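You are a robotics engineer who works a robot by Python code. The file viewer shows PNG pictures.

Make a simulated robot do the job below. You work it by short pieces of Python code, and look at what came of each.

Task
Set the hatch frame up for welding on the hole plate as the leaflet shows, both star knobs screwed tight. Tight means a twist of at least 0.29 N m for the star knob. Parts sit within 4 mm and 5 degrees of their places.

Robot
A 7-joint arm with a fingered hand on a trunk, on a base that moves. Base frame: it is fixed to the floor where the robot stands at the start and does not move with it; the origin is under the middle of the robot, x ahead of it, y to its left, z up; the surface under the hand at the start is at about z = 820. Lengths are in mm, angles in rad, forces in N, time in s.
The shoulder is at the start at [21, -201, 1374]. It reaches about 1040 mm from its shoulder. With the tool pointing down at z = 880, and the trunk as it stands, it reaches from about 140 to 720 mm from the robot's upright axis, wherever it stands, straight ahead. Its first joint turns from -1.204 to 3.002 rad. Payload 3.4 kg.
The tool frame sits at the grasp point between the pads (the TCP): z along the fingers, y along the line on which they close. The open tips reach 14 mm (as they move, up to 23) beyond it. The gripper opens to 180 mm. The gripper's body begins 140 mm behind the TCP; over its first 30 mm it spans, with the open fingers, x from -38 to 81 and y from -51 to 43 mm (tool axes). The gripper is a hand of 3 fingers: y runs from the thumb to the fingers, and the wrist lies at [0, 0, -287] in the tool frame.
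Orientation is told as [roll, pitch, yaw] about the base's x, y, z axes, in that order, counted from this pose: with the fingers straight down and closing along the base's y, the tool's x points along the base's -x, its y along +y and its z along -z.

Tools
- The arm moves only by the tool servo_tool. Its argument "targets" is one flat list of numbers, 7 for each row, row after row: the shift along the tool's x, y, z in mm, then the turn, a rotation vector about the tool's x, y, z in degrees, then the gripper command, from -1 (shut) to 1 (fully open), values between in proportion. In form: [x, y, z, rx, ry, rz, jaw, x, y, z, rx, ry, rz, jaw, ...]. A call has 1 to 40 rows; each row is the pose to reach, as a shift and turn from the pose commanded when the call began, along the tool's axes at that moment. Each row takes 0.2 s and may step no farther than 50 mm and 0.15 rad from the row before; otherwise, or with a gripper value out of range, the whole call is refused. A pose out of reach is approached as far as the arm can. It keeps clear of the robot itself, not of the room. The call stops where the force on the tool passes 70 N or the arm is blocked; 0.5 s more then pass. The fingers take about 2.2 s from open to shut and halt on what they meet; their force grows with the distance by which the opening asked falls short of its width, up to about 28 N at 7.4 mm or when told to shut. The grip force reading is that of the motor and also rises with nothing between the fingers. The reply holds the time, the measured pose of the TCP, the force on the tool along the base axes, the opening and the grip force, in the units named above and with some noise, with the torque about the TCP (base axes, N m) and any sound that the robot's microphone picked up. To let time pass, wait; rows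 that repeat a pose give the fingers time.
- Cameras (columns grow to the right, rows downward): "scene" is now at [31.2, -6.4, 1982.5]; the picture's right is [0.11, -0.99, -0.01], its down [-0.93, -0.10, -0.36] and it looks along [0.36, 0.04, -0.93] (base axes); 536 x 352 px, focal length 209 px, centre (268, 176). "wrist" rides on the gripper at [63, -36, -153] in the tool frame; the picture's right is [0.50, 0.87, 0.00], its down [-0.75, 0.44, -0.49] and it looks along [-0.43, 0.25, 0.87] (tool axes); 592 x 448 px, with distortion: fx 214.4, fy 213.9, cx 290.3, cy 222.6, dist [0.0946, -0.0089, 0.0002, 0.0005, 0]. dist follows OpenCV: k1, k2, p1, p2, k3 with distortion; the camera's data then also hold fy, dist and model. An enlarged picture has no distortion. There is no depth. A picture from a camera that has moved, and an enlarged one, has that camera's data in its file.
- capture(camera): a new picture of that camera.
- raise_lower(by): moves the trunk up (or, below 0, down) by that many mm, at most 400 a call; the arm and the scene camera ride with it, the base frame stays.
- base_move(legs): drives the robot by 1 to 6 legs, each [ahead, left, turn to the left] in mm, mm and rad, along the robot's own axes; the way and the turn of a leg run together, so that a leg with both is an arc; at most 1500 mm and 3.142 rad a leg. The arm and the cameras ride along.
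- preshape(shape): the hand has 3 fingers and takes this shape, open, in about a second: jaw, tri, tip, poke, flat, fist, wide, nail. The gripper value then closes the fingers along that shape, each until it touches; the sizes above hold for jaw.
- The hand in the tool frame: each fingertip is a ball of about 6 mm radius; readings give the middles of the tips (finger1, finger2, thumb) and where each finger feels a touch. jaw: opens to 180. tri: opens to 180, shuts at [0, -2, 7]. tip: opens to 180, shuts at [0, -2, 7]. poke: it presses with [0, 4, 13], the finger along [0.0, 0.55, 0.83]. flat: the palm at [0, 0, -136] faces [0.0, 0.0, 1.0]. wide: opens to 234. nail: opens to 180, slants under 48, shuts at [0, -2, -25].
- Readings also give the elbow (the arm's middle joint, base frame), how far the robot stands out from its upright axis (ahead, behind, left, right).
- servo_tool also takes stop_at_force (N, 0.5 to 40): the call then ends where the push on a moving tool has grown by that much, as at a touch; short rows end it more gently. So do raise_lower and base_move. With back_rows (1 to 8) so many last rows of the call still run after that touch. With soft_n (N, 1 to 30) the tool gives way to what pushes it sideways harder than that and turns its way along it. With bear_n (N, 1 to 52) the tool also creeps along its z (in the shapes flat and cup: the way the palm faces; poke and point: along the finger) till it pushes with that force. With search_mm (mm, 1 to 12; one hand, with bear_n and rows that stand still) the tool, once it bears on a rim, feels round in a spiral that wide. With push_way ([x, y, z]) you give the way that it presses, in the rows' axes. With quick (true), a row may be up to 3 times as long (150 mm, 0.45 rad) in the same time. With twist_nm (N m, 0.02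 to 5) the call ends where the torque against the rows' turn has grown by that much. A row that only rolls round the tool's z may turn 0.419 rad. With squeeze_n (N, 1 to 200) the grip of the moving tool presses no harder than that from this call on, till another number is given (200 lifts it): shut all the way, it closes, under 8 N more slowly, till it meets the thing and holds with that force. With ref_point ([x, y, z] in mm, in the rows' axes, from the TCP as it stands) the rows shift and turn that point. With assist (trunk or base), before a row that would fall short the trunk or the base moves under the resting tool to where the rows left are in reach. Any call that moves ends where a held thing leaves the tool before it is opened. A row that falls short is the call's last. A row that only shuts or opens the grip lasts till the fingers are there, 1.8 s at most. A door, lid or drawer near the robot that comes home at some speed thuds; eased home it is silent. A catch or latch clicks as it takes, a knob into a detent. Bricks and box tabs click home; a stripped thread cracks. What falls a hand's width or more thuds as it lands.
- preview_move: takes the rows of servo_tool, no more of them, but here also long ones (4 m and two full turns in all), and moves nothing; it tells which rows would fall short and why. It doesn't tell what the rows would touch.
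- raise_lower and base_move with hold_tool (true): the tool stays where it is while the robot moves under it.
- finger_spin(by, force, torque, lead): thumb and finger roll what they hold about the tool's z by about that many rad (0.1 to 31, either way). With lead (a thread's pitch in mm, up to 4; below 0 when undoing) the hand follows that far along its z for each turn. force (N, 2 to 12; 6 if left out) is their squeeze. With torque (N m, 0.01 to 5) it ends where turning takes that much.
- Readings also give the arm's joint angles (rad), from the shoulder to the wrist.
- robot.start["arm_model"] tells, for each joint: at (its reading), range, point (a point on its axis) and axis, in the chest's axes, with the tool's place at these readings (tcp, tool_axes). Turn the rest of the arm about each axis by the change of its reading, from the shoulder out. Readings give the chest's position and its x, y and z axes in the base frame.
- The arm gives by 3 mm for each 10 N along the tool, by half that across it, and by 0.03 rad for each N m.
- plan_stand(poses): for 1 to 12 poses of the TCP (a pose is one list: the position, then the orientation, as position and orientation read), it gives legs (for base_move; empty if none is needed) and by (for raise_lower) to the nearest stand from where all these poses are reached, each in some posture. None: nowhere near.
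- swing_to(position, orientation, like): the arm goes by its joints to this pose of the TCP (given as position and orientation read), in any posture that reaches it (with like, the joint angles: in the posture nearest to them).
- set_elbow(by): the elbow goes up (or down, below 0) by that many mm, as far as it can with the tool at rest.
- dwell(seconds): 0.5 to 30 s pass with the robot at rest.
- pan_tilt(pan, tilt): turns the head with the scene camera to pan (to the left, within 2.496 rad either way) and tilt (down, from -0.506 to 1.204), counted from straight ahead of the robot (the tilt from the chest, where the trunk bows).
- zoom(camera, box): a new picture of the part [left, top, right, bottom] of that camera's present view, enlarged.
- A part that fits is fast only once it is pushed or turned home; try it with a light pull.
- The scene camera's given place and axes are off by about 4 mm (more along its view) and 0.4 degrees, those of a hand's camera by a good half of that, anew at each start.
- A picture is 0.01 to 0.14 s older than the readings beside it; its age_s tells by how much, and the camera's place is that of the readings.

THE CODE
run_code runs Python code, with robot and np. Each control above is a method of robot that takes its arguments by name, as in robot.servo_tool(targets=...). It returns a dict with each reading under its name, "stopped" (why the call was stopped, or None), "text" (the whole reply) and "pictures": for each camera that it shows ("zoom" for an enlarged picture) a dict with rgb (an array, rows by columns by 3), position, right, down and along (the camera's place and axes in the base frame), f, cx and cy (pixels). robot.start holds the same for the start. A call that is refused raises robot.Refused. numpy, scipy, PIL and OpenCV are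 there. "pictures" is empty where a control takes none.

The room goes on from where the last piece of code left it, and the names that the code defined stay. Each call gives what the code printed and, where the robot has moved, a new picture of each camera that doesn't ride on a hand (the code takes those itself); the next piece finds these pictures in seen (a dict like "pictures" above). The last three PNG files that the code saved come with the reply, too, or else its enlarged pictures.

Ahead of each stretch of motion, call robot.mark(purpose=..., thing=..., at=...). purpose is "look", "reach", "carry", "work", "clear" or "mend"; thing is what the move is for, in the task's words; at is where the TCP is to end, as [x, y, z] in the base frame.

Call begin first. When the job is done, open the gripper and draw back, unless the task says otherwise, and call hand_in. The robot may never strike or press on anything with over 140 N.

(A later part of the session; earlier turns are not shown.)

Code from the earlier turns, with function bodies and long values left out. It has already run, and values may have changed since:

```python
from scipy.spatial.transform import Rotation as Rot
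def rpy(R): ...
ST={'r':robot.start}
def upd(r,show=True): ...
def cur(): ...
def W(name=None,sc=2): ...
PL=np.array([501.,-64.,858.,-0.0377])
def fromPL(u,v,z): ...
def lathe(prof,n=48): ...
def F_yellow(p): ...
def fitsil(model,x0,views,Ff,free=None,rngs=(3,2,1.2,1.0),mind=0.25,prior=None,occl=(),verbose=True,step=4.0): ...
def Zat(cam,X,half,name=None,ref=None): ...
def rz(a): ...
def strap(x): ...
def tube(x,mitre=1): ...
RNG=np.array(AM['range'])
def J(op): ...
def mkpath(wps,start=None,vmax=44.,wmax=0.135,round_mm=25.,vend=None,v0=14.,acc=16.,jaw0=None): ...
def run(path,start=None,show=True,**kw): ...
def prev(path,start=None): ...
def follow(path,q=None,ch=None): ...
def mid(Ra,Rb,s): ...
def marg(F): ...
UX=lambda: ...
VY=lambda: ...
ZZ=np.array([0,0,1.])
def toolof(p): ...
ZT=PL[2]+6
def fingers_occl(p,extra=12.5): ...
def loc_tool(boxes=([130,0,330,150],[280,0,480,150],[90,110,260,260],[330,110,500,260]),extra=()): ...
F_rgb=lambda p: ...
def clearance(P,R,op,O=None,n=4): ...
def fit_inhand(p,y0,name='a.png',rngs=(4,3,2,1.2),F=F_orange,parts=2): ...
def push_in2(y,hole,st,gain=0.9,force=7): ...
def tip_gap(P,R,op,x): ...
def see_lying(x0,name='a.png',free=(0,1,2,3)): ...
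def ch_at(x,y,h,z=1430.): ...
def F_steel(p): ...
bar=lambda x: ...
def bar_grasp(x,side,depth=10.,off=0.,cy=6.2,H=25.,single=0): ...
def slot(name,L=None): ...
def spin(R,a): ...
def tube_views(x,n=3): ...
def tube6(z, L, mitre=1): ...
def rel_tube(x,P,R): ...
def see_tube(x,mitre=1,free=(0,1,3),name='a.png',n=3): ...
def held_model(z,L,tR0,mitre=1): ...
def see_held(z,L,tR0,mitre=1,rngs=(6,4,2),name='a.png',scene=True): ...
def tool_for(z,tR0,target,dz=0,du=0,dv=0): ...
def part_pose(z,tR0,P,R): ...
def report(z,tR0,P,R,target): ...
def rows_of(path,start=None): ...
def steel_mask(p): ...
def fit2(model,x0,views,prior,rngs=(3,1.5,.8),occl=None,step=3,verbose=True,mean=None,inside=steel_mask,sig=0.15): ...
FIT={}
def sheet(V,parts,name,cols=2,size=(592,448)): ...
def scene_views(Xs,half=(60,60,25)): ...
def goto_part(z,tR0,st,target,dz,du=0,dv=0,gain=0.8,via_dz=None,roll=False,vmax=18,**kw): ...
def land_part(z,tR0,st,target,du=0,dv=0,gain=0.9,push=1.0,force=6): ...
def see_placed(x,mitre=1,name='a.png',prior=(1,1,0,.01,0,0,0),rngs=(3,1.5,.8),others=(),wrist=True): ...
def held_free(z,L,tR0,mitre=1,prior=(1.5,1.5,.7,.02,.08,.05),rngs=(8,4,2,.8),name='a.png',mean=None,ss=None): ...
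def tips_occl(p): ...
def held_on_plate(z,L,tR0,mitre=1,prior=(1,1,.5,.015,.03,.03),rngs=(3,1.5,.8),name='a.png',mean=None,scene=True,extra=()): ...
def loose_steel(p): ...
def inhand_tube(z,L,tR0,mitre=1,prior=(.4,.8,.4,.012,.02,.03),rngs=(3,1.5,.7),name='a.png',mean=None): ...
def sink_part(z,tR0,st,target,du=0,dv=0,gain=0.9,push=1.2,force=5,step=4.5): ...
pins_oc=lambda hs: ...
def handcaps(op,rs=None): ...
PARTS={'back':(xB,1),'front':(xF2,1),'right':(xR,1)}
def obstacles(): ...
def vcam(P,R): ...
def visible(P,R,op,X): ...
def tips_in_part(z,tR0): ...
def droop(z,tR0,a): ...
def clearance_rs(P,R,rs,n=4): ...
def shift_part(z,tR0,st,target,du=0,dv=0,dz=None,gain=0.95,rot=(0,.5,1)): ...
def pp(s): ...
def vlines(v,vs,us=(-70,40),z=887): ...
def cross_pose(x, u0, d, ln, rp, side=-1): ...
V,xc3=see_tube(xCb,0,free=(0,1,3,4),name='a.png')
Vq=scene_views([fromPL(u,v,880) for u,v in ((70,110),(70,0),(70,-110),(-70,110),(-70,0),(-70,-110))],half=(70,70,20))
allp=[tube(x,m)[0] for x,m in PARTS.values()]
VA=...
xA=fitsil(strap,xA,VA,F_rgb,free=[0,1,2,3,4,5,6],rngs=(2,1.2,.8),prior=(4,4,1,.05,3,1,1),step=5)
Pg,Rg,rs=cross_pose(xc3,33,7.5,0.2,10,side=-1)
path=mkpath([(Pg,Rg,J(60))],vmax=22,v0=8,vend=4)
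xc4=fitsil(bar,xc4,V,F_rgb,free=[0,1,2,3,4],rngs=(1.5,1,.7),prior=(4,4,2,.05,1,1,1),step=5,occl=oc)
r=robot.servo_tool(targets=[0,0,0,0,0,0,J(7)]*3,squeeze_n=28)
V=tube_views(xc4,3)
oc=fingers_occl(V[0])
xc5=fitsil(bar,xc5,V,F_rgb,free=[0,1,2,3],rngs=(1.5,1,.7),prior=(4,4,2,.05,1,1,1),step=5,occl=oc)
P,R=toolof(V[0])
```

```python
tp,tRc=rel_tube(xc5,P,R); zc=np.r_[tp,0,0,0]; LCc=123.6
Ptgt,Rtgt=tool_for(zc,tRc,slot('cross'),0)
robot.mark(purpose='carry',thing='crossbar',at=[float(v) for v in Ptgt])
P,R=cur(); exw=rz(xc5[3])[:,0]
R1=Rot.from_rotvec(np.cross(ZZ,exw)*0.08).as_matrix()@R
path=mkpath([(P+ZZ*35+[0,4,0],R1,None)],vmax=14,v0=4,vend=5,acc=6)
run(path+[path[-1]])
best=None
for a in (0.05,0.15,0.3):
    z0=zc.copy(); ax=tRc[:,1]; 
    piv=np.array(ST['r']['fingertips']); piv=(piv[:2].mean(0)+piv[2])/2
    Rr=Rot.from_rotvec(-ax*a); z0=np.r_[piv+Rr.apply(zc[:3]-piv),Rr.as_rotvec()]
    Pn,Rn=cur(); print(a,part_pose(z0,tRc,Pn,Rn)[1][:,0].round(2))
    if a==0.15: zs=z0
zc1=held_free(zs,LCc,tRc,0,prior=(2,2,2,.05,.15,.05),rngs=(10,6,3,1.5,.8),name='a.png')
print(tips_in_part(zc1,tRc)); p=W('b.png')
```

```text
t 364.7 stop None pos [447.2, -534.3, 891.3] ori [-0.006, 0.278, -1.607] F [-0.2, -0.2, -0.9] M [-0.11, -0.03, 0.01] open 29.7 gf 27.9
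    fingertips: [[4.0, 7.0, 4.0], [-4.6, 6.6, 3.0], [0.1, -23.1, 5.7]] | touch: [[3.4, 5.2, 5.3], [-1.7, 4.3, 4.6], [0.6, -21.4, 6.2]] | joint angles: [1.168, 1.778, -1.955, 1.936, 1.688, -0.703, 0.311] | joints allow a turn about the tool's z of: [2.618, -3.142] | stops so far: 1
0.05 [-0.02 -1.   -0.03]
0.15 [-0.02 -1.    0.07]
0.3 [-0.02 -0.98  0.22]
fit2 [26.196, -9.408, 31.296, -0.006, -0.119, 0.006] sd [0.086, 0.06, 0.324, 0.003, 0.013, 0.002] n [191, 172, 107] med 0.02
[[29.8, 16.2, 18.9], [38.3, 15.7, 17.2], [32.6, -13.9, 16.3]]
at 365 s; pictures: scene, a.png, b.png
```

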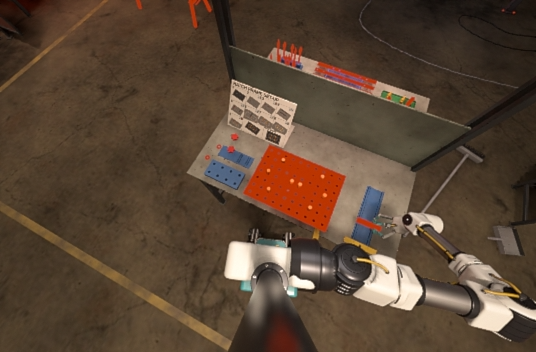

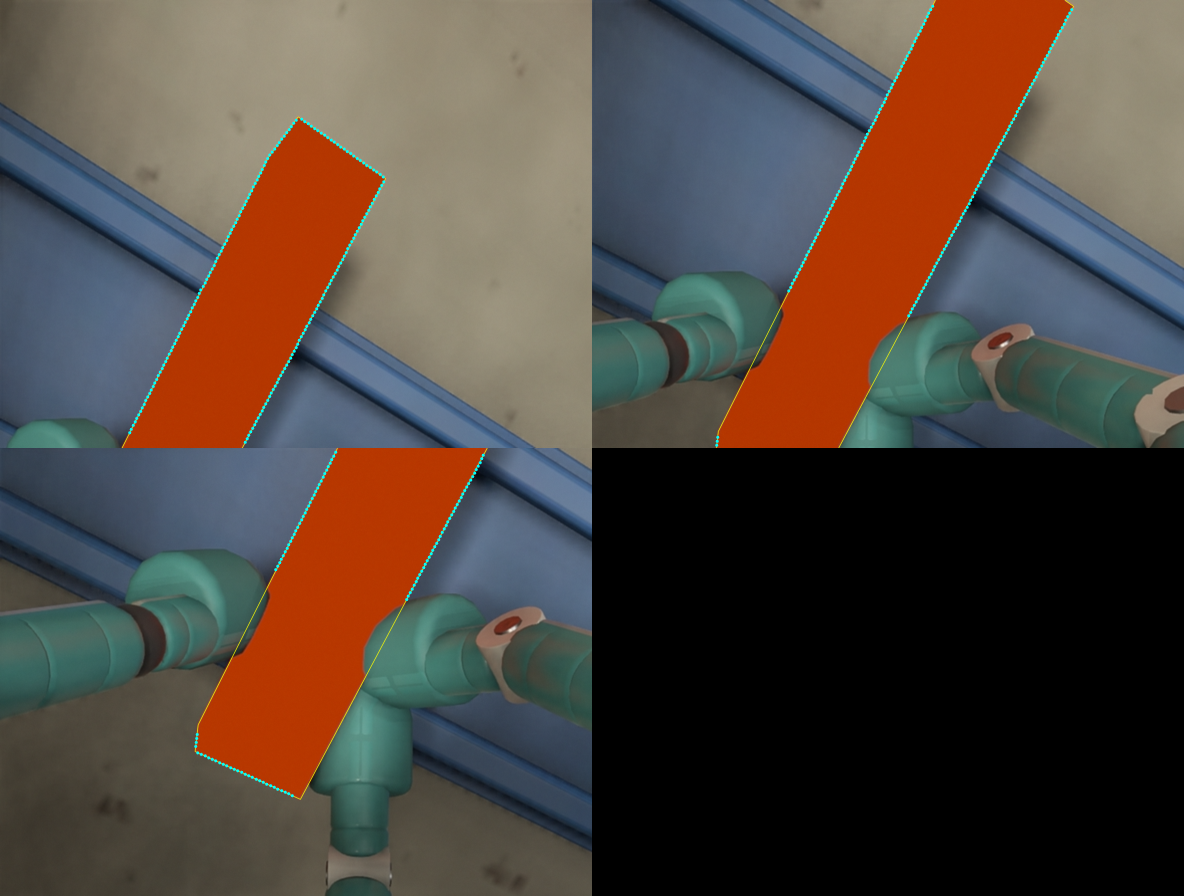

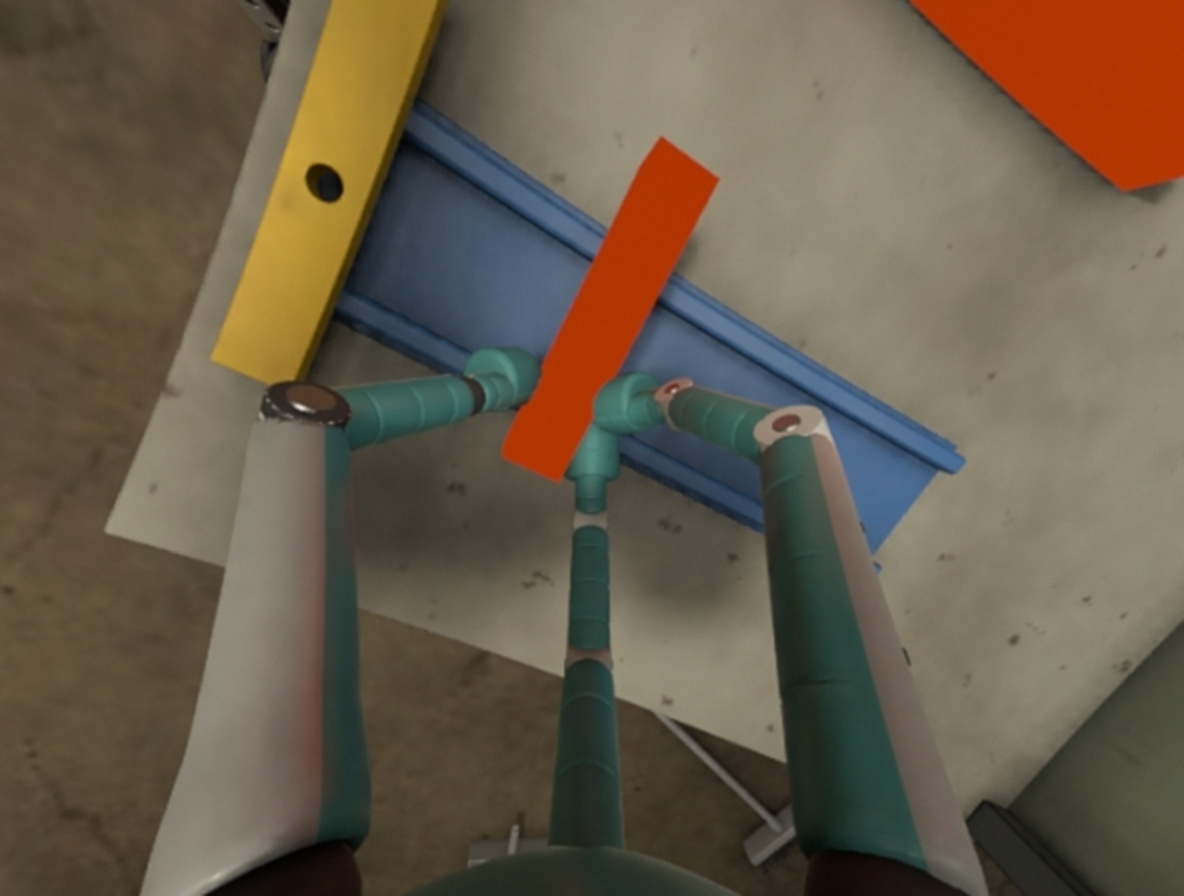

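```python
def droop2(z,a):
    piv=np.array(ST['r']['fingertips']); piv=(piv[:2].mean(0)+piv[2])/2
    Rt=Rot.from_rotvec(z[3:6]).as_matrix()@tRc; Rr=Rot.from_rotvec(-Rt[:,1]*a)
    return np.r_[piv+Rr.apply(z[:3]-piv),(Rr*Rot.from_rotvec(z[3:6])).as_rotvec()]
zc2=droop2(zc1,0.025); print(zc2.round(3))
tg=slot('cross'); Ph,Rh=tool_for(zc2,tRc,tg,49); print(Ph,rpy(Rh))
P,R=cur()
path=mkpath([(P+[10,50,55],mid(R,Rh,.12),None),(np.array([520,-250,968.]),mid(R,Rh,.65),None),(Ph+[0,-35,28],Rh,None),(Ph,Rh,None)],vmax=38,wmax=0.11,round_mm=30,v0=8,acc=10,vend=5)
F=follow(path); print(len(path),marg(F).round(2))
O=obstacles()
def partclear(pts,O,n=2):
    pts=np.concatenate([np.linspace(pts[i],pts[j],12) for i in range(len(pts)) for j in range(i)])
    return sorted([(round(float(f(pts).min()),1),k) for k,f in O.items()])[:n]
print([partclear(held_model(zc2,LCc,tRc,0)@p_[1].T+p_[0],O,1)[0] for p_ in path])
run(path+[path[-1]])
zc3,st=held_on_plate(zc2,LCc,tRc,0,prior=(.7,.3,1.2,.008,.04,.008),rngs=(4,2,1,.8),extra=())
report(zc3,tRc,*st,tg); p=W('b.png')
```

```text
[25.52 -9.4  31.95 -0.01 -0.14  0.01]
[534.23 -48.07 932.47] [-0.01  0.34 -0.04]
20 [1.76 0.79 0.66 0.43 1.15 0.55 2.73]
[(52.9, 'bench'), (68.9, 'bench'), (90.3, 'bench'), (84.3, 'plate'), (70.7, 'plate'), (66.2, 'plate'), (69.1, 'plate'), (62.5, 'pin49'), (51.1, 'pin49'), (42.5, 'pin49'), (42.8, 'pin49'), (42.9, 'pin49'), (45.0, 'pin49'), (29.0, 'stud7'), (26.8, 'stud7'), (26.3, 'stud7'), (31.4, 'pin46'), (21.7, 'pin46'), (13.7, 'pin46'), (9.1, 'pin45')]
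t 369.9 stop None pos [531.2, -48.3, 932.9] ori [-0.006, 0.337, -0.043] F [-0.3, 0.5, -2.6] M [0.02, -0.13, 0.02] open 29.7 gf 27.9
    fingertips: [[3.8, 6.0, 2.7], [-5.0, 5.4, 3.4], [0.4, -26.5, 5.9]] | touch: [[3.0, 3.5, 6.2], [-4.1, 3.1, 6.6], [0.4, -22.9, 6.4]] | joint angles: [1.295, 0.625, -1.744, 1.707, 1.635, -1.33, -0.173] | joints allow a turn about the tool's z of: [3.142, -2.793] | stops so far: 1
located by 11 holes: shift [0.73 0.27 0.25] turn [-0.8 -0.2  0.8] mrad; rms 0.06
fit2 [25.478, -10.519, 32.637, 0.015, -0.122, 0.029] sd [0.689, 0.067, 0.522, 0.004, 0.031, 0.004] n [23, 30, 36, 43, 43] med 0.08
part - place: u,v,z [-3.02 -1.48 48.85] roll,pitch,yaw [-0.0247, 0.0188, -0.0151]
at 370 s; pictures: scene, a.png, b.png
```

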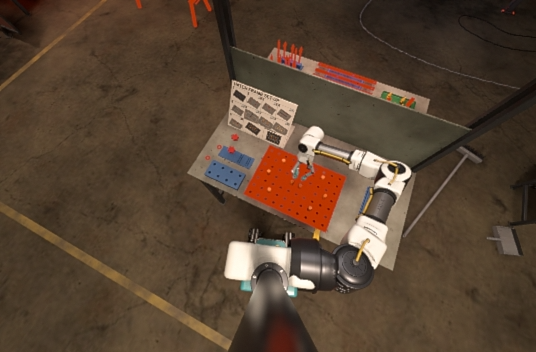

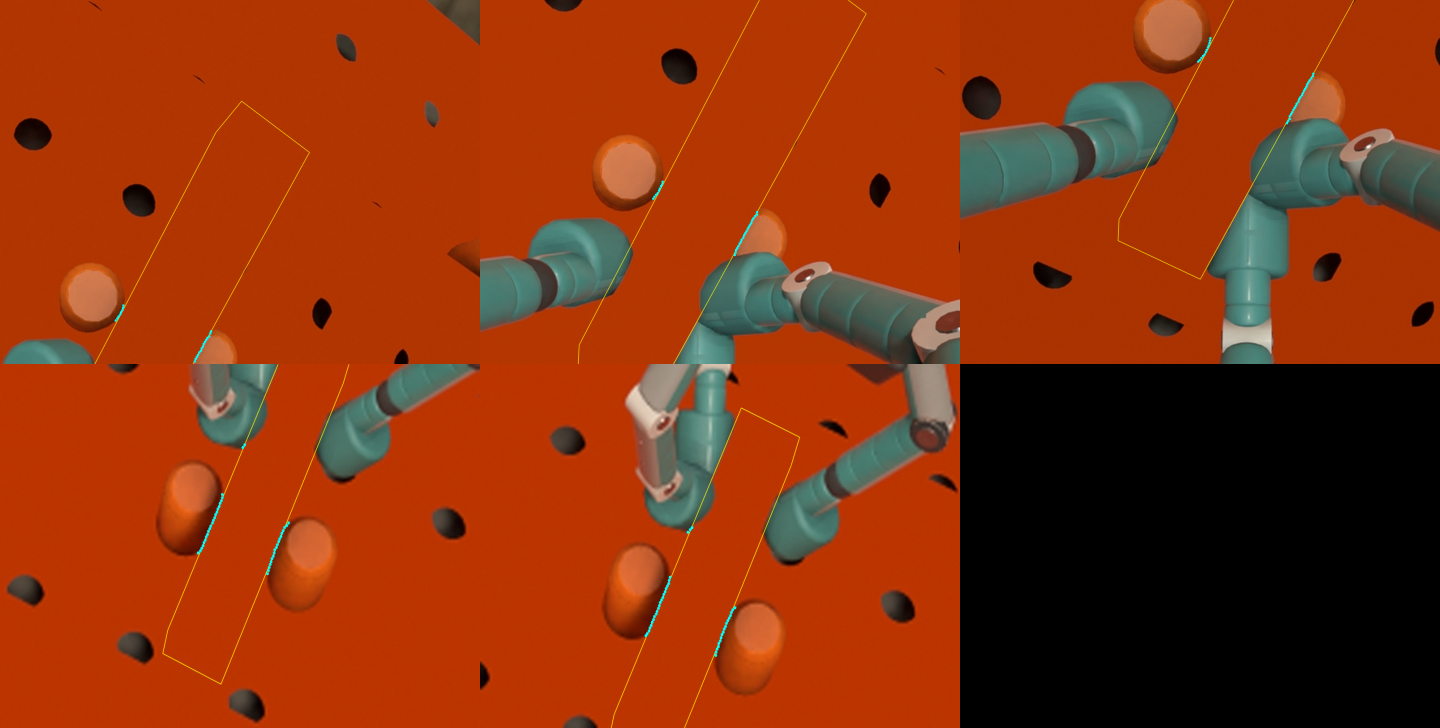

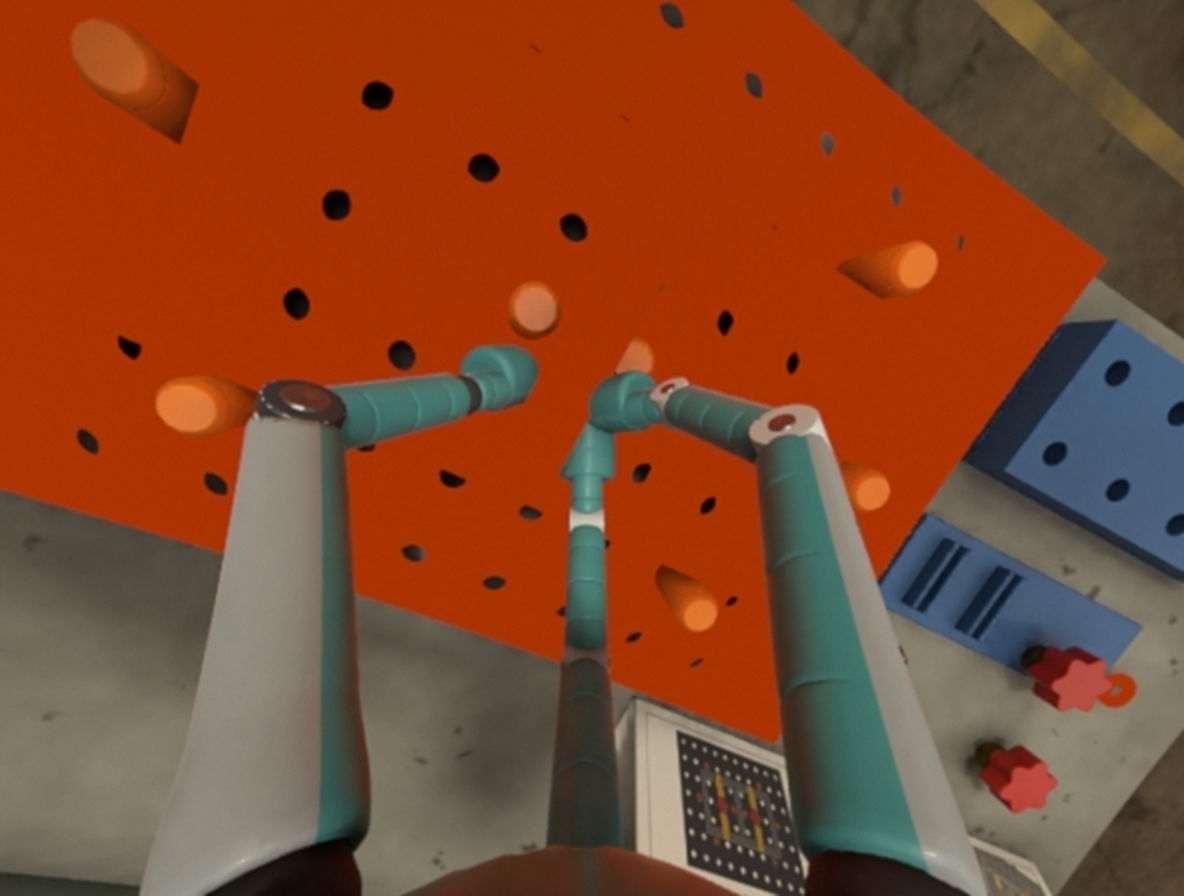

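```python
st,ws=loc_tool(); P,R=st
Vw=[Zat('wrist',fromPL(5,14,935),[20,20,6]),Zat('wrist',fromPL(45,14,935),[22,22,6]),Zat('wrist',fromPL(30,-14,925),[22,22,6])]
for v in Vw: v['ex']=ws[0].get('ex',np.zeros(6))
Vs_=scene_views([fromPL(0,0,915),fromPL(35,0,925),fromPL(-45,0,915)],half=(36,36,12))
m=lambda z:[held_model(z,LCc,tRc,0)@R.T+P]
T=np.array(ST['r']['fingertips']); to=tips_occl(Vw[0])
oc={'wrist':pins_oc([(4,6)])+[to[0],to[2]],'scene':pins_oc([(4,6)])+fingers_occl(Vw[0])}
zc3=fit2(m,zc2,Vw+Vs_,(.7,1.0,1.2,.012,.04,.012),(3,1.5,.8),occl=oc,inside=loose_steel)
report(zc3,tRc,*st,tg); print(tips_in_part(zc3,tRc))
sheet(Vw+Vs_,m(zc3),'a.png',cols=3,size=(592,448))
```

```text
located by 11 holes: shift [0.73 0.27 0.25] turn [-0.9 -0.2  0.8] mrad; rms 0.06
fit2 [25.391, -9.85, 33.093, -0.007, -0.124, 0.022] sd [0.689, 0.291, 0.505, 0.011, 0.017, 0.005] n [56, 59, 7, 24, 24, 24] med 0.02
part - place: u,v,z [-3.09 -0.82 48.39] roll,pitch,yaw [-0.0008, 0.0166, -0.0134]
[[30.0, 16.1, 22.0], [38.1, 15.5, 18.5], [32.3, -16.4, 18.0]]
at 370 s; pictures: a.png
```

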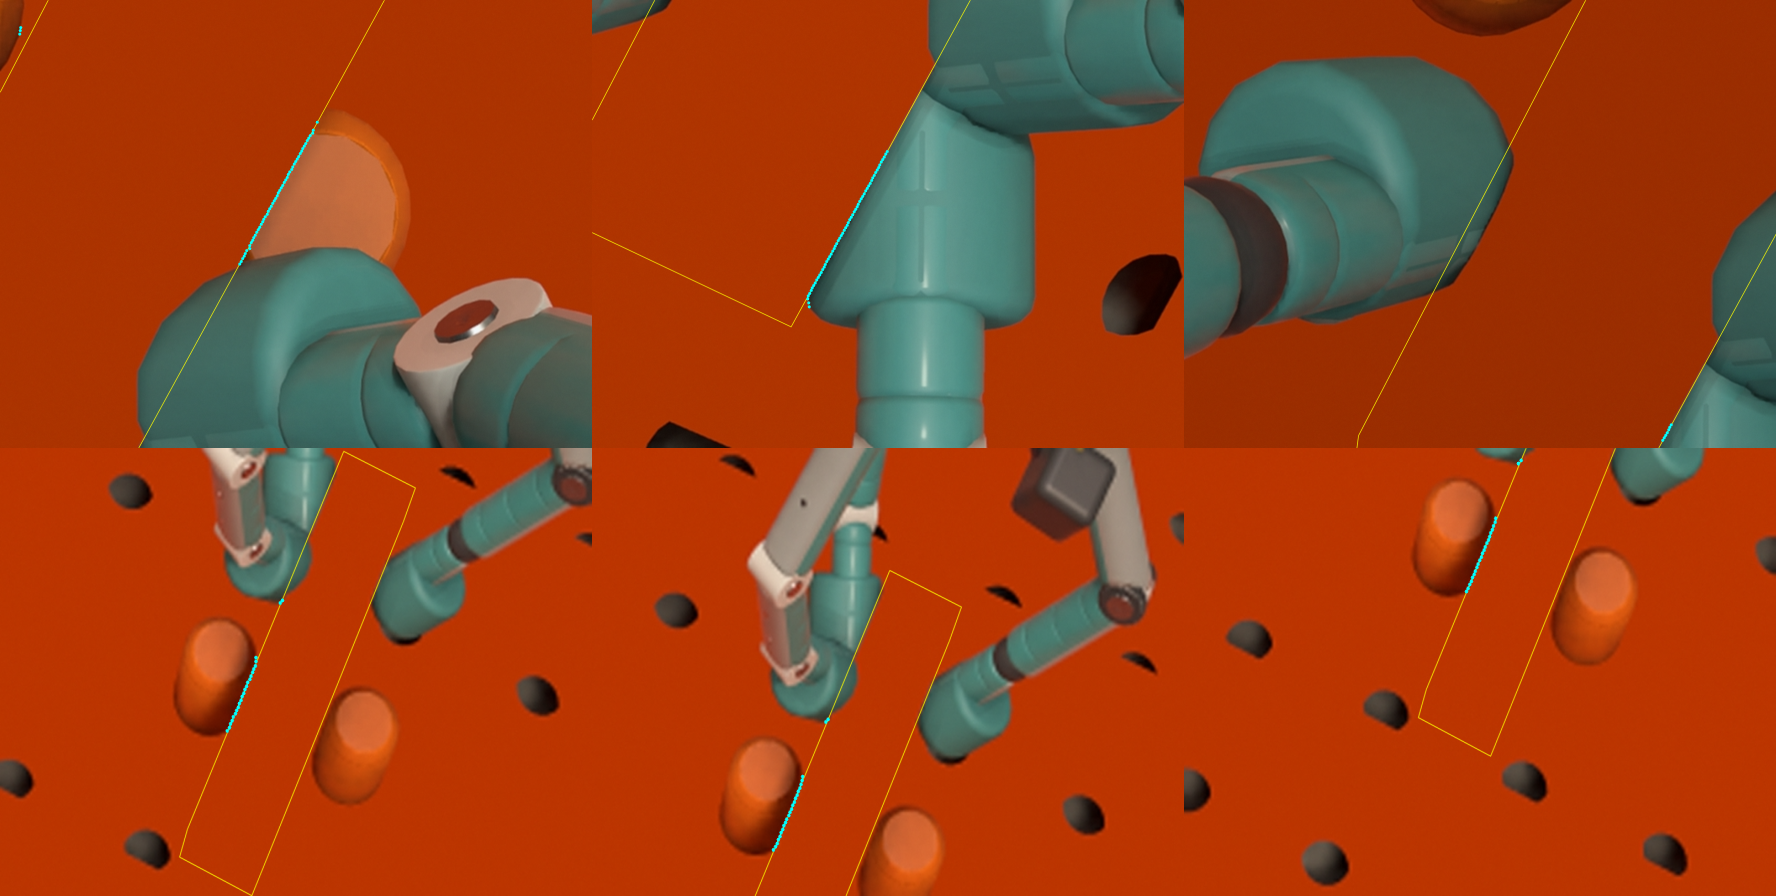

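```python
def cross_tool(z,dz,du,dv,pitch):
    Rt=Rot.from_rotvec(z[3:6]).as_matrix()@tRc; R=rz(tg[3])@Rot.from_rotvec([0,pitch,0]).as_matrix()@Rt.T
    return tg[:3]+UX()*du+VY()*dv+ZZ*dz-R@z[:3],R
zc4=zc3.copy(); zc4[:]=0.5*(zc3+zc2); zc4[1]=zc3[1]; zc4[5]=zc3[5]; zc4[3]=zc3[3]
report(zc4,tRc,*st,tg)
path=[cross_tool(zc4,dz,du,dv,pt)+(ST['jaw'],) for dz,du,dv,pt in ((47,-1.2,-0.4,0),(43.5,0.6,-0.1,-0.025),(38,0.9,0,-0.045),(32,0.9,0,-0.05),(27.5,0.9,0,-0.05),(25.5,0.9,0,-0.05),(25.5,0.9,0,-0.05))]
run(path,start=st,stop_at_force=4)
def see_cross(z0,prior=(.5,.8,.8,.01,.04,.012),mean=None):
    st,ws=loc_tool(); P,R=st; c,_=part_pose(z0,tRc,P,R); h=c[2]+25
    Vw=[Zat('wrist',fromPL(5,14,h),[20,20,6]),Zat('wrist',fromPL(45,14,h),[22,22,6]),Zat('wrist',fromPL(-45,10,h),[35,35,6])]
    for v in Vw: v['ex']=ws[0].get('ex',np.zeros(6))
    Vs_=scene_views([fromPL(0,0,h),fromPL(45,0,h),fromPL(-50,0,h)],half=(36,36,12))
    m=lambda z:[held_model(z,LCc,tRc,0)@R.T+P]; to=tips_occl(Vw[0])
    oc={'wrist':pins_oc([(4,6)])+[to[0],to[2]],'scene':pins_oc([(4,6),(4,5)])+fingers_occl(Vw[0])}
    z=fit2(m,z0,Vw+Vs_,prior,(3,1.5,.8),occl=oc,inside=loose_steel,mean=mean)
    report(z,tRc,*st,tg); print(tips_in_part(z,tRc)); sheet(Vw+Vs_,m(z),'a.png',cols=3,size=(592,448)); return z,st
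zc5,st=see_cross(zc4)
```

```text
part - place: u,v,z [-2.96 -0.81 48.95] roll,pitch,yaw [-0.001, 0.0063, -0.0134]
t 371.6 stop None pos [534.7, -48.8, 910.9] ori [-0.008, 0.287, -0.026] F [-0.9, -0.2, -1.9] M [0.04, -0.09, -0.01] open 30.4 gf 28.0
    fingertips: [[3.8, 6.0, 2.7], [-5.0, 5.4, 3.4], [-0.2, -25.1, 5.2]] | touch: [[3.2, 3.3, 6.3], [-3.1, 2.8, 5.1], [0.2, -22.9, 4.5]] | joint angles: [1.286, 0.616, -1.784, 1.71, 1.567, -1.281, -0.161] | joints allow a turn about the tool's z of: [3.142, -2.793] | stops so far: 1
located by 12 holes: shift [ 0.52  0.29 -0.82] turn [ 0.4 -0.4  0.4] mrad; rms 0.07
fit2 [25.42, -9.643, 32.799, -0.007, -0.119, 0.025] sd [0.493, 0.249, 0.481, 0.009, 0.029, 0.007] n [66, 59, 18, 2, 2, 2] med 0.02
part - place: u,v,z [ 2.65 -0.89 25.46] roll,pitch,yaw [-0.0022, -0.028, -0.0025]
[[29.8, 15.9, 21.8], [37.9, 15.4, 18.4], [33.0, -15.2, 18.4]]
at 372 s; pictures: scene, a.png
```

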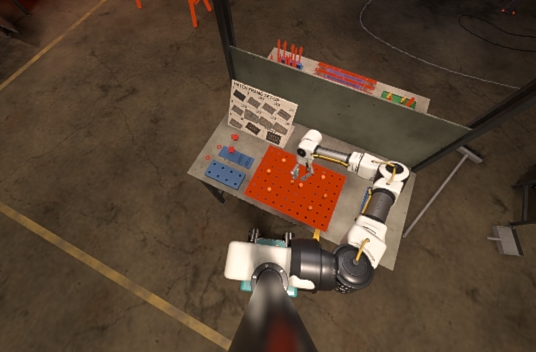

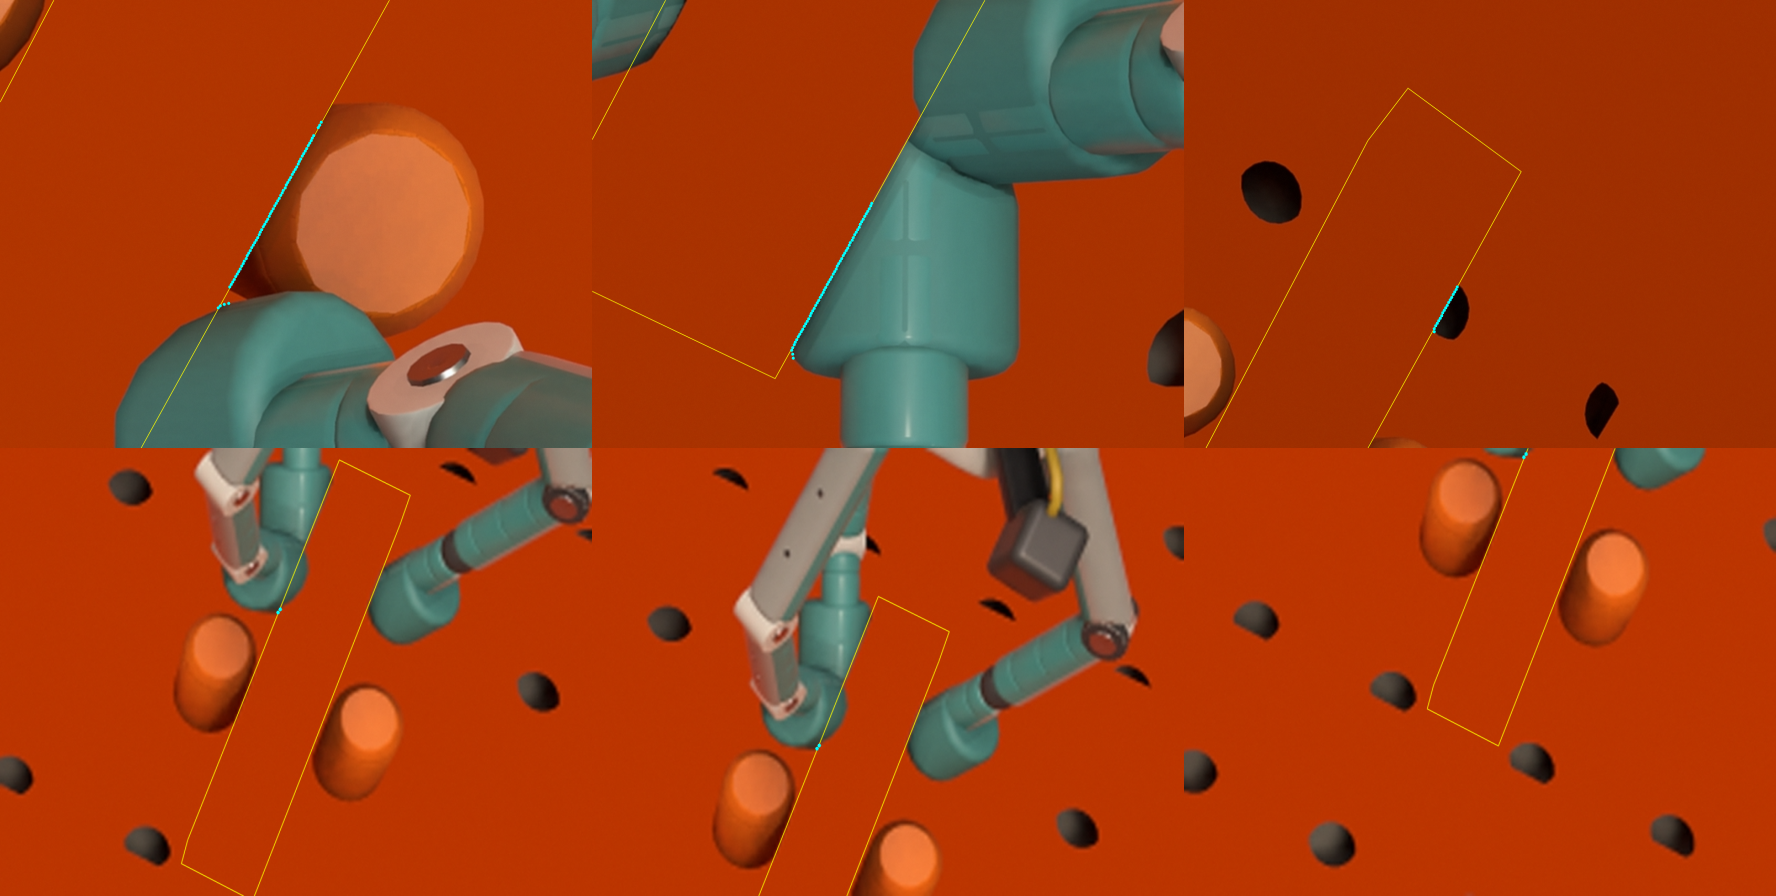

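```python
zc6=0.5*(zc5+zc4); zc6[1]=zc5[1]-0.2; zc6[5]=zc5[5]
d,e=report(zc6,tRc,*st,tg); P,R=st
D=UX()*(-0.1-d[0])*0.95+VY()*(0-d[1])*0.8
path=[(P+D*.6,R,ST['jaw']),(P+D-ZZ*.3,R,ST['jaw'])]
run(path,start=st,stop_at_force=4)
zc7,st=see_cross(zc6)
```

```text
part - place: u,v,z [ 2.67 -1.09 25.6 ] roll,pitch,yaw [-0.0019, -0.0357, -0.0025]
t 372.6 stop None pos [532.8, -46.3, 912.0] ori [-0.009, 0.287, -0.026] F [-0.7, -0.2, -2.2] M [0.01, -0.09, 0.0] open 30.4 gf 28.2
    fingertips: [[3.8, 6.0, 2.7], [-5.0, 5.4, 3.4], [0.4, -25.2, 5.1]] | touch: [[2.7, 3.5, 5.0], [-4.2, 2.8, 5.5], [-0.2, -23.3, 5.1]] | joint angles: [1.286, 0.614, -1.785, 1.716, 1.566, -1.279, -0.152] | joints allow a turn about the tool's z of: [3.142, -2.793] | stops so far: 1
located by 10 holes: shift [ 0.27 -0.04 -0.05] turn [-0.1 -1.   1.2] mrad; rms 0.07
fit2 [25.075, -9.924, 34.416, 0.001, -0.3, 0.068] sd [0.481, 0.207, 0.462, 0.008, 0.01, 0.003] n [75, 56, 19, 6, 2, 6] med 0.03
part - place: u,v,z [-0.05  0.31 23.57] roll,pitch,yaw [-0.022, -0.2089, -0.0404]
[[33.1, 17.0, 18.1], [40.5, 16.9, 13.3], [36.3, -14.0, 13.7]]
at 373 s; pictures: scene, a.png
```

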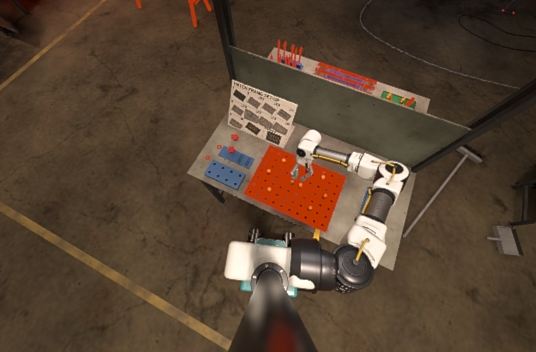

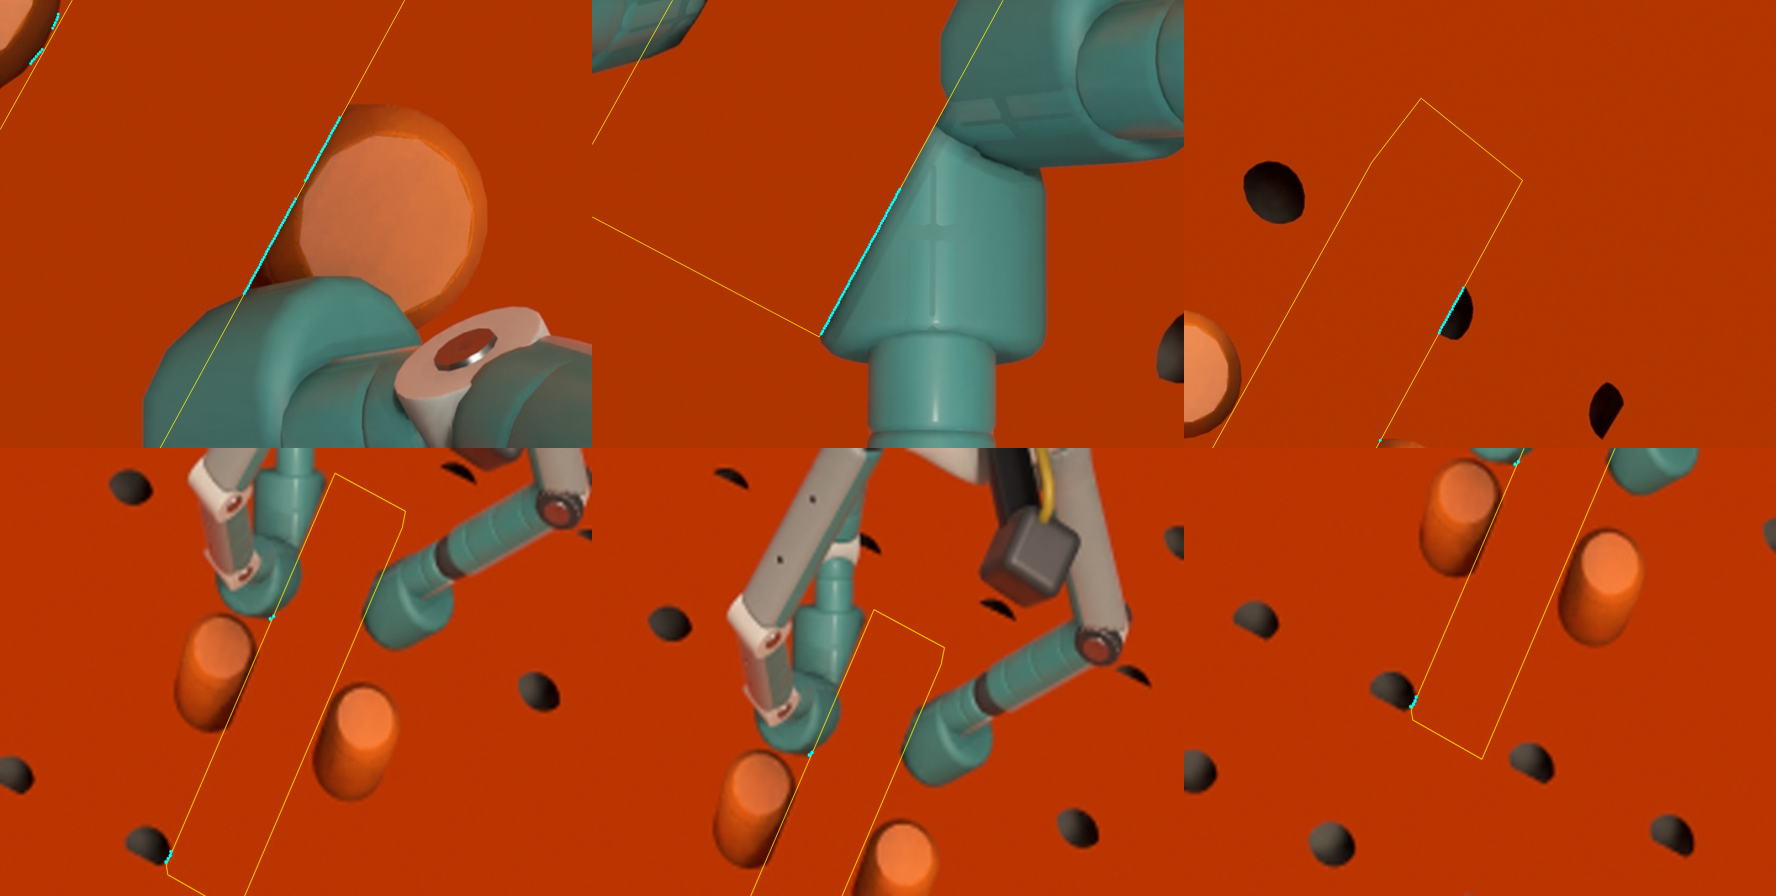

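```python
def see_cross(z0,prior=(.3,.6,.6,.008,.03,.006),mean=None):
    st,ws=loc_tool(); P,R=st; c,_=part_pose(z0,tRc,P,R); h=c[2]+25
    Vw=[Zat('wrist',fromPL(5,14,h),[20,20,6]),Zat('wrist',fromPL(45,14,h),[22,22,6]),Zat('wrist',fromPL(-45,10,h),[35,35,6])]
    for v in Vw: v['ex']=ws[0].get('ex',np.zeros(6))
    m=lambda z:[held_model(z,LCc,tRc,0)@R.T+P]; to=tips_occl(Vw[0])
    oc={'wrist':[lathe([(17,0),(17,46)])+fromPL(0,-25,862),to[0],to[2]]}
    z=fit2(m,z0,Vw,prior,(2,1,.6),occl=oc,inside=loose_steel,mean=mean)
    report(z,tRc,*st,tg); print(tips_in_part(z,tRc)); sheet(Vw,m(z),'a.png',cols=3,size=(592,448)); return z,st
zc7,st=see_cross(zc6); report(zc6,tRc,*st,tg); report(zc1,tRc,*st,tg)
```

```text
located by 10 holes: shift [ 0.27 -0.05 -0.04] turn [-0.1 -1.   1.2] mrad; rms 0.07
fit2 [25.436, -9.94, 32.682, -0.006, -0.14, 0.023] sd [0.3, 0.211, 0.586, 0.008, 0.019, 0.005] n [64, 59, 20] med 0.02
part - place: u,v,z [ 0.09  0.3  25.34] roll,pitch,yaw [-0.0031, -0.0487, 0.0003]
[[30.2, 16.2, 21.1], [38.3, 15.6, 17.5], [32.8, -15.0, 17.8]]
part - place: u,v,z [ 0.1   0.4  25.36] roll,pitch,yaw [-0.0029, -0.0354, -0.002]
part - place: u,v,z [-0.24  0.85 26.88] roll,pitch,yaw [0.0004, -0.0283, 0.0167]
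at 373 s; pictures: a.png
```

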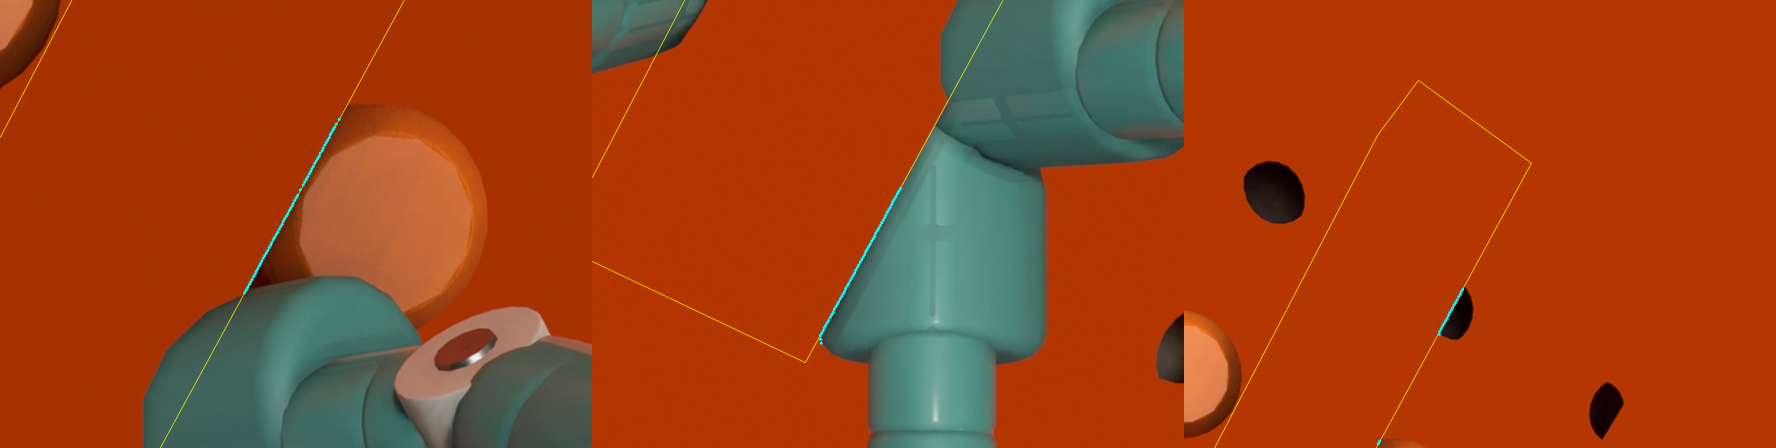

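```python
d,e=report(zc7,tRc,*st,tg)
hs=[23.5,21,17.5,13.5,9.5,6,3.5,1.5,0,-1,-1]
path=[cross_tool(zc7,h,d[0]*0.5,0.1,np.interp(h,[4,18],[-0.015,e[1]]))+(ST['jaw'],) for h in hs]
run(path,start=st,stop_at_force=6)
zc8,st=see_cross(zc7)
```

```text
part - place: u,v,z [ 0.09  0.3  25.34] roll,pitch,yaw [-0.0031, -0.0487, 0.0003]
t 374.9 stop None pos [533.9, -46.4, 885.7] ori [-0.005, 0.313, -0.028] F [-0.6, 0.1, 3.4] M [0.1, -0.16, -0.04] open 30.4 gf 28.3
    fingertips: [[3.8, 6.0, 2.7], [-3.9, 5.4, 3.5], [0.4, -25.2, 5.1]] | touch: [[2.7, 2.7, 5.6], [-8.2, 4.7, 3.5], [-0.1, -23.0, 4.8]] | joint angles: [1.243, 0.586, -1.784, 1.639, 1.574, -1.264, -0.206] | joints allow a turn about the tool's z of: [3.142, -2.618] | stops so far: 1
located by 9 holes: shift [ 0.67 -0.11  0.09] turn [-0.3  0.2 -0.5] mrad; rms 0.16
fit2 [25.438, -9.813, 32.652, -0.007, -0.125, 0.025] sd [0.3, 0.211, 0.586, 0.008, 0.019, 0.005] n [67, 58, 15] med 0.02
part - place: u,v,z [-0.04 -0.03  1.33] roll,pitch,yaw [0.0001, -0.0101, -0.0016]
[[29.9, 16.1, 21.5], [36.9, 15.6, 18.3], [32.6, -15.1, 18.3]]
at 375 s; pictures: scene, a.png
```

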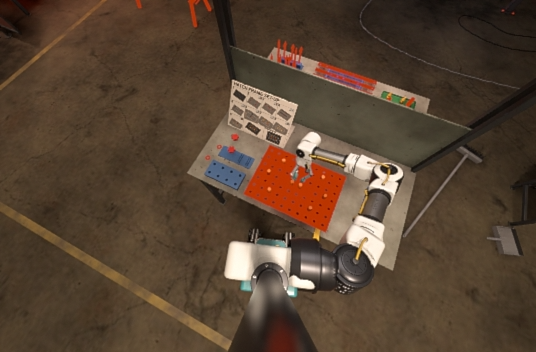

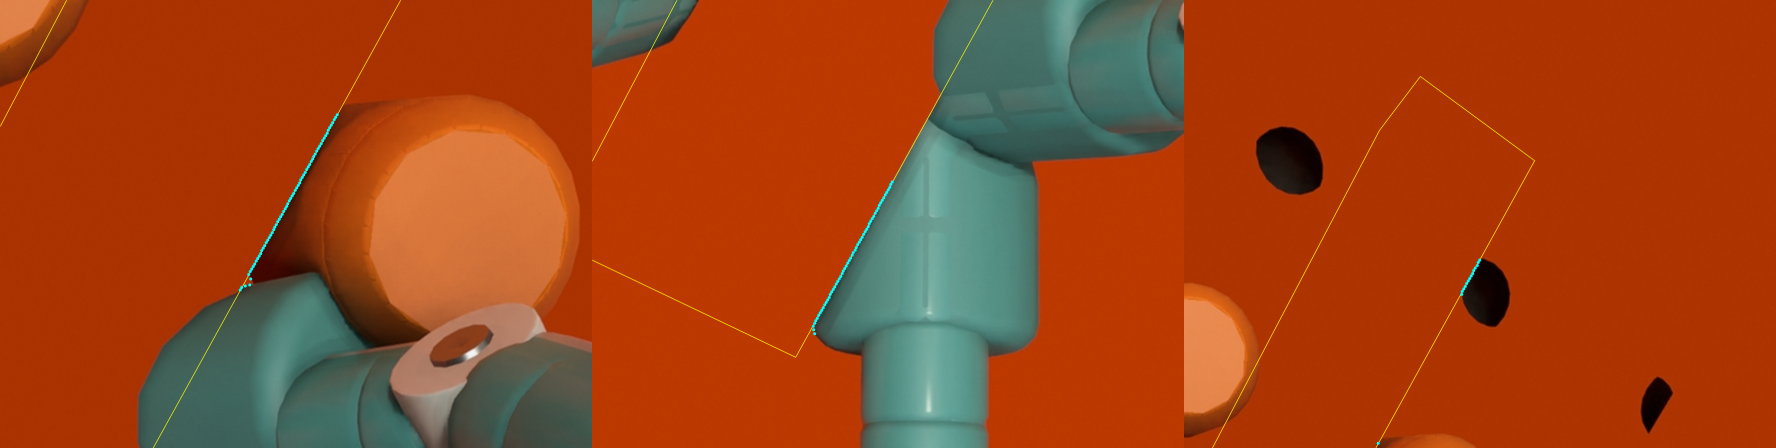

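```python
P,R=cur()
robot.mark(purpose='clear',thing='crossbar',at=[float(v) for v in P+[3,0,70]])
r=robot.servo_tool(targets=[0,0,0,0,0,0,J(7)]*2,squeeze_n=1); upd(r)
xCr=np.r_[fromPL(0,0,ZT),PL[3],123.6,25,25]; PARTS['cross']=(xCr,0)
xA[2]=834.5; xA[4:]=[175,30,10]
PgA,RgA=bar_grasp(xA,+1,depth=6.5,off=0,cy=12,H=10.); print(PgA,rpy(RgA))
```

```text
t 375.9 stop None pos [533.2, -46.4, 885.6] ori [-0.006, 0.313, -0.027] F [-1.4, -0.8, 5.3] M [0.1, -0.08, 0.0] open 27.7 gf 1.9
    mean force: [-1.02, -0.11, 4.17] | fingertips: [[8.4, 7.8, 5.0], [-4.9, 5.7, 4.6], [-1.0, -27.2, 7.8]] | touch: [[15.8, 7.2, 1.2], [-18.3, 10.3, -3.8], [0.3, -23.7, 8.3]] | joint angles: [1.243, 0.588, -1.784, 1.639, 1.573, -1.264, -0.208] | joints allow a turn about the tool's z of: [3.142, -2.618] | stops so far: 1
[ 308.6  -500.09  845.  ] [0.   0.   1.54]
at 376 s; pictures: scene
```

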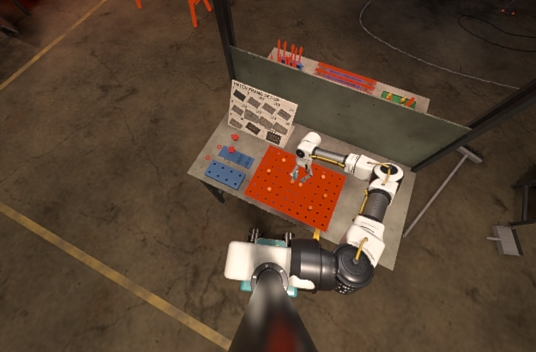

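```python
P,R=cur()
lift=[(P+ZZ*h+UX()*du,R,J(op)) for h,du,op in ((1.5,0,7),(4,.5,7),(7,1.5,7),(11,2.5,7),(18,4,31),(30,5,36))]
PhA=PgA+ZZ*55
start2=(lift[-1][0],R)
rest=mkpath([(P+ZZ*72+[4,-8,0],R,J(50)),(np.array([500,-260,965.]),mid(R,RgA,.45),J(62)),(PhA+[25,50,40],RgA,J(66)),(PhA,RgA,J(66))],start=start2,jaw0=J(36),v0=18,round_mm=28)
path=lift+rest
F=follow(path); print(len(path),marg(F).round(2),F[:,7].max().round(2),F[-1].round(2))
print([min(clearance(p_[0],p_[1],(p_[2]+1)*90,n=1).items()) for p_ in path[4:12]])
r=prev(path)
```

```text
23 [1.16 0.65 0.79 0.03 1.27 0.61 1.4 ] 0.2 [   0.01    1.89   -1.45    2.3     0.3    -0.42   -1.47    0.    241.03 -622.77 1523.65]
[('pin45', -0.2), ('pin45', 7.9), ('pin45', 31.4), ('stud7', 47.8), ('stud7', 41.8), ('stud7', 42.3), ('stud7', 44.4), ('pin49', 51.6)]
23 rows: every row is in reach
fingertips at the last pose, as now bent (base frame): [[302.0, -510.0, 893.0], [303.0, -495.0, 894.0], [336.0, -501.0, 891.0]]
at 376 s; pictures: scene
```

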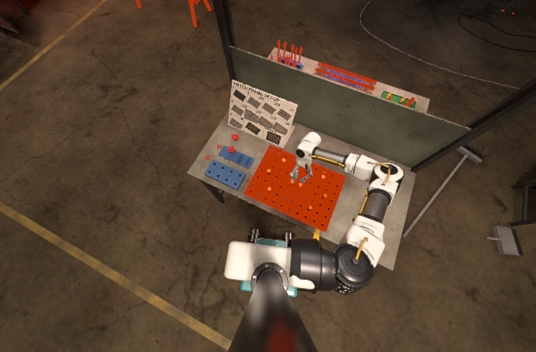

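```python
PhA=PgA+ZZ*40
rest=mkpath([(P+ZZ*72+[4,-8,0],R,J(50)),(np.array([510,-290,955.]),mid(R,RgA,.45),J(62)),(PhA+[75,5,30],RgA,J(66)),(PhA,RgA,J(66))],start=start2,jaw0=J(36),v0=18,round_mm=28)
path=lift+rest
F=follow(path); print(len(path),marg(F).round(2),F[:,7].max().round(2),F[-1].round(2)); print(F[:,3].round(2))
print([min(clearance(p_[0],p_[1],(p_[2]+1)*90,n=1).items()) for p_ in path[4:]])
r=prev(path); print(RNG)
```

```text
23 [1.69 0.73 0.65 0.19 1.28 0.61 0.97] 0.0 [   0.59    1.84   -1.91    2.3     0.5    -0.56   -1.77    0.    192.39 -641.71 1488.52]
[1.63 1.63 1.63 1.64 1.65 1.66 1.71 1.79 1.88 1.96 2.02 2.08 2.13 2.19 2.24 2.29 2.31 2.32 2.31 2.3  2.31 2.31 2.3 ]
[('pin45', -0.2), ('pin45', 7.9), ('pin45', 32.1), ('stud7', 46.1), ('stud7', 41.9), ('stud7', 40.5), ('pin49', 46.7), ('pin49', 44.0), ('pin49', 40.4), ('pin49', 48.3), ('plate', 65.5), ('plate', 67.8), ('plate', 82.2), ('bench', 91.1), ('bench', 85.7), ('bench', 77.9), ('bench', 66.2), ('bench', 57.3), ('bench', 51.8)]
23 rows: every row is in reach
fingertips at the last pose, as now bent (base frame): [[302.0, -510.0, 878.0], [302.0, -495.0, 879.0], [336.0, -501.0, 876.0]]
[[-1.15  2.97]
 [-0.4   2.57]
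 [-2.57  2.57]
 [ 0.03  2.51]
 [-2.86  2.86]
 [-2.01  2.01]
 [-3.    3.  ]]
at 376 s; pictures: scene
```

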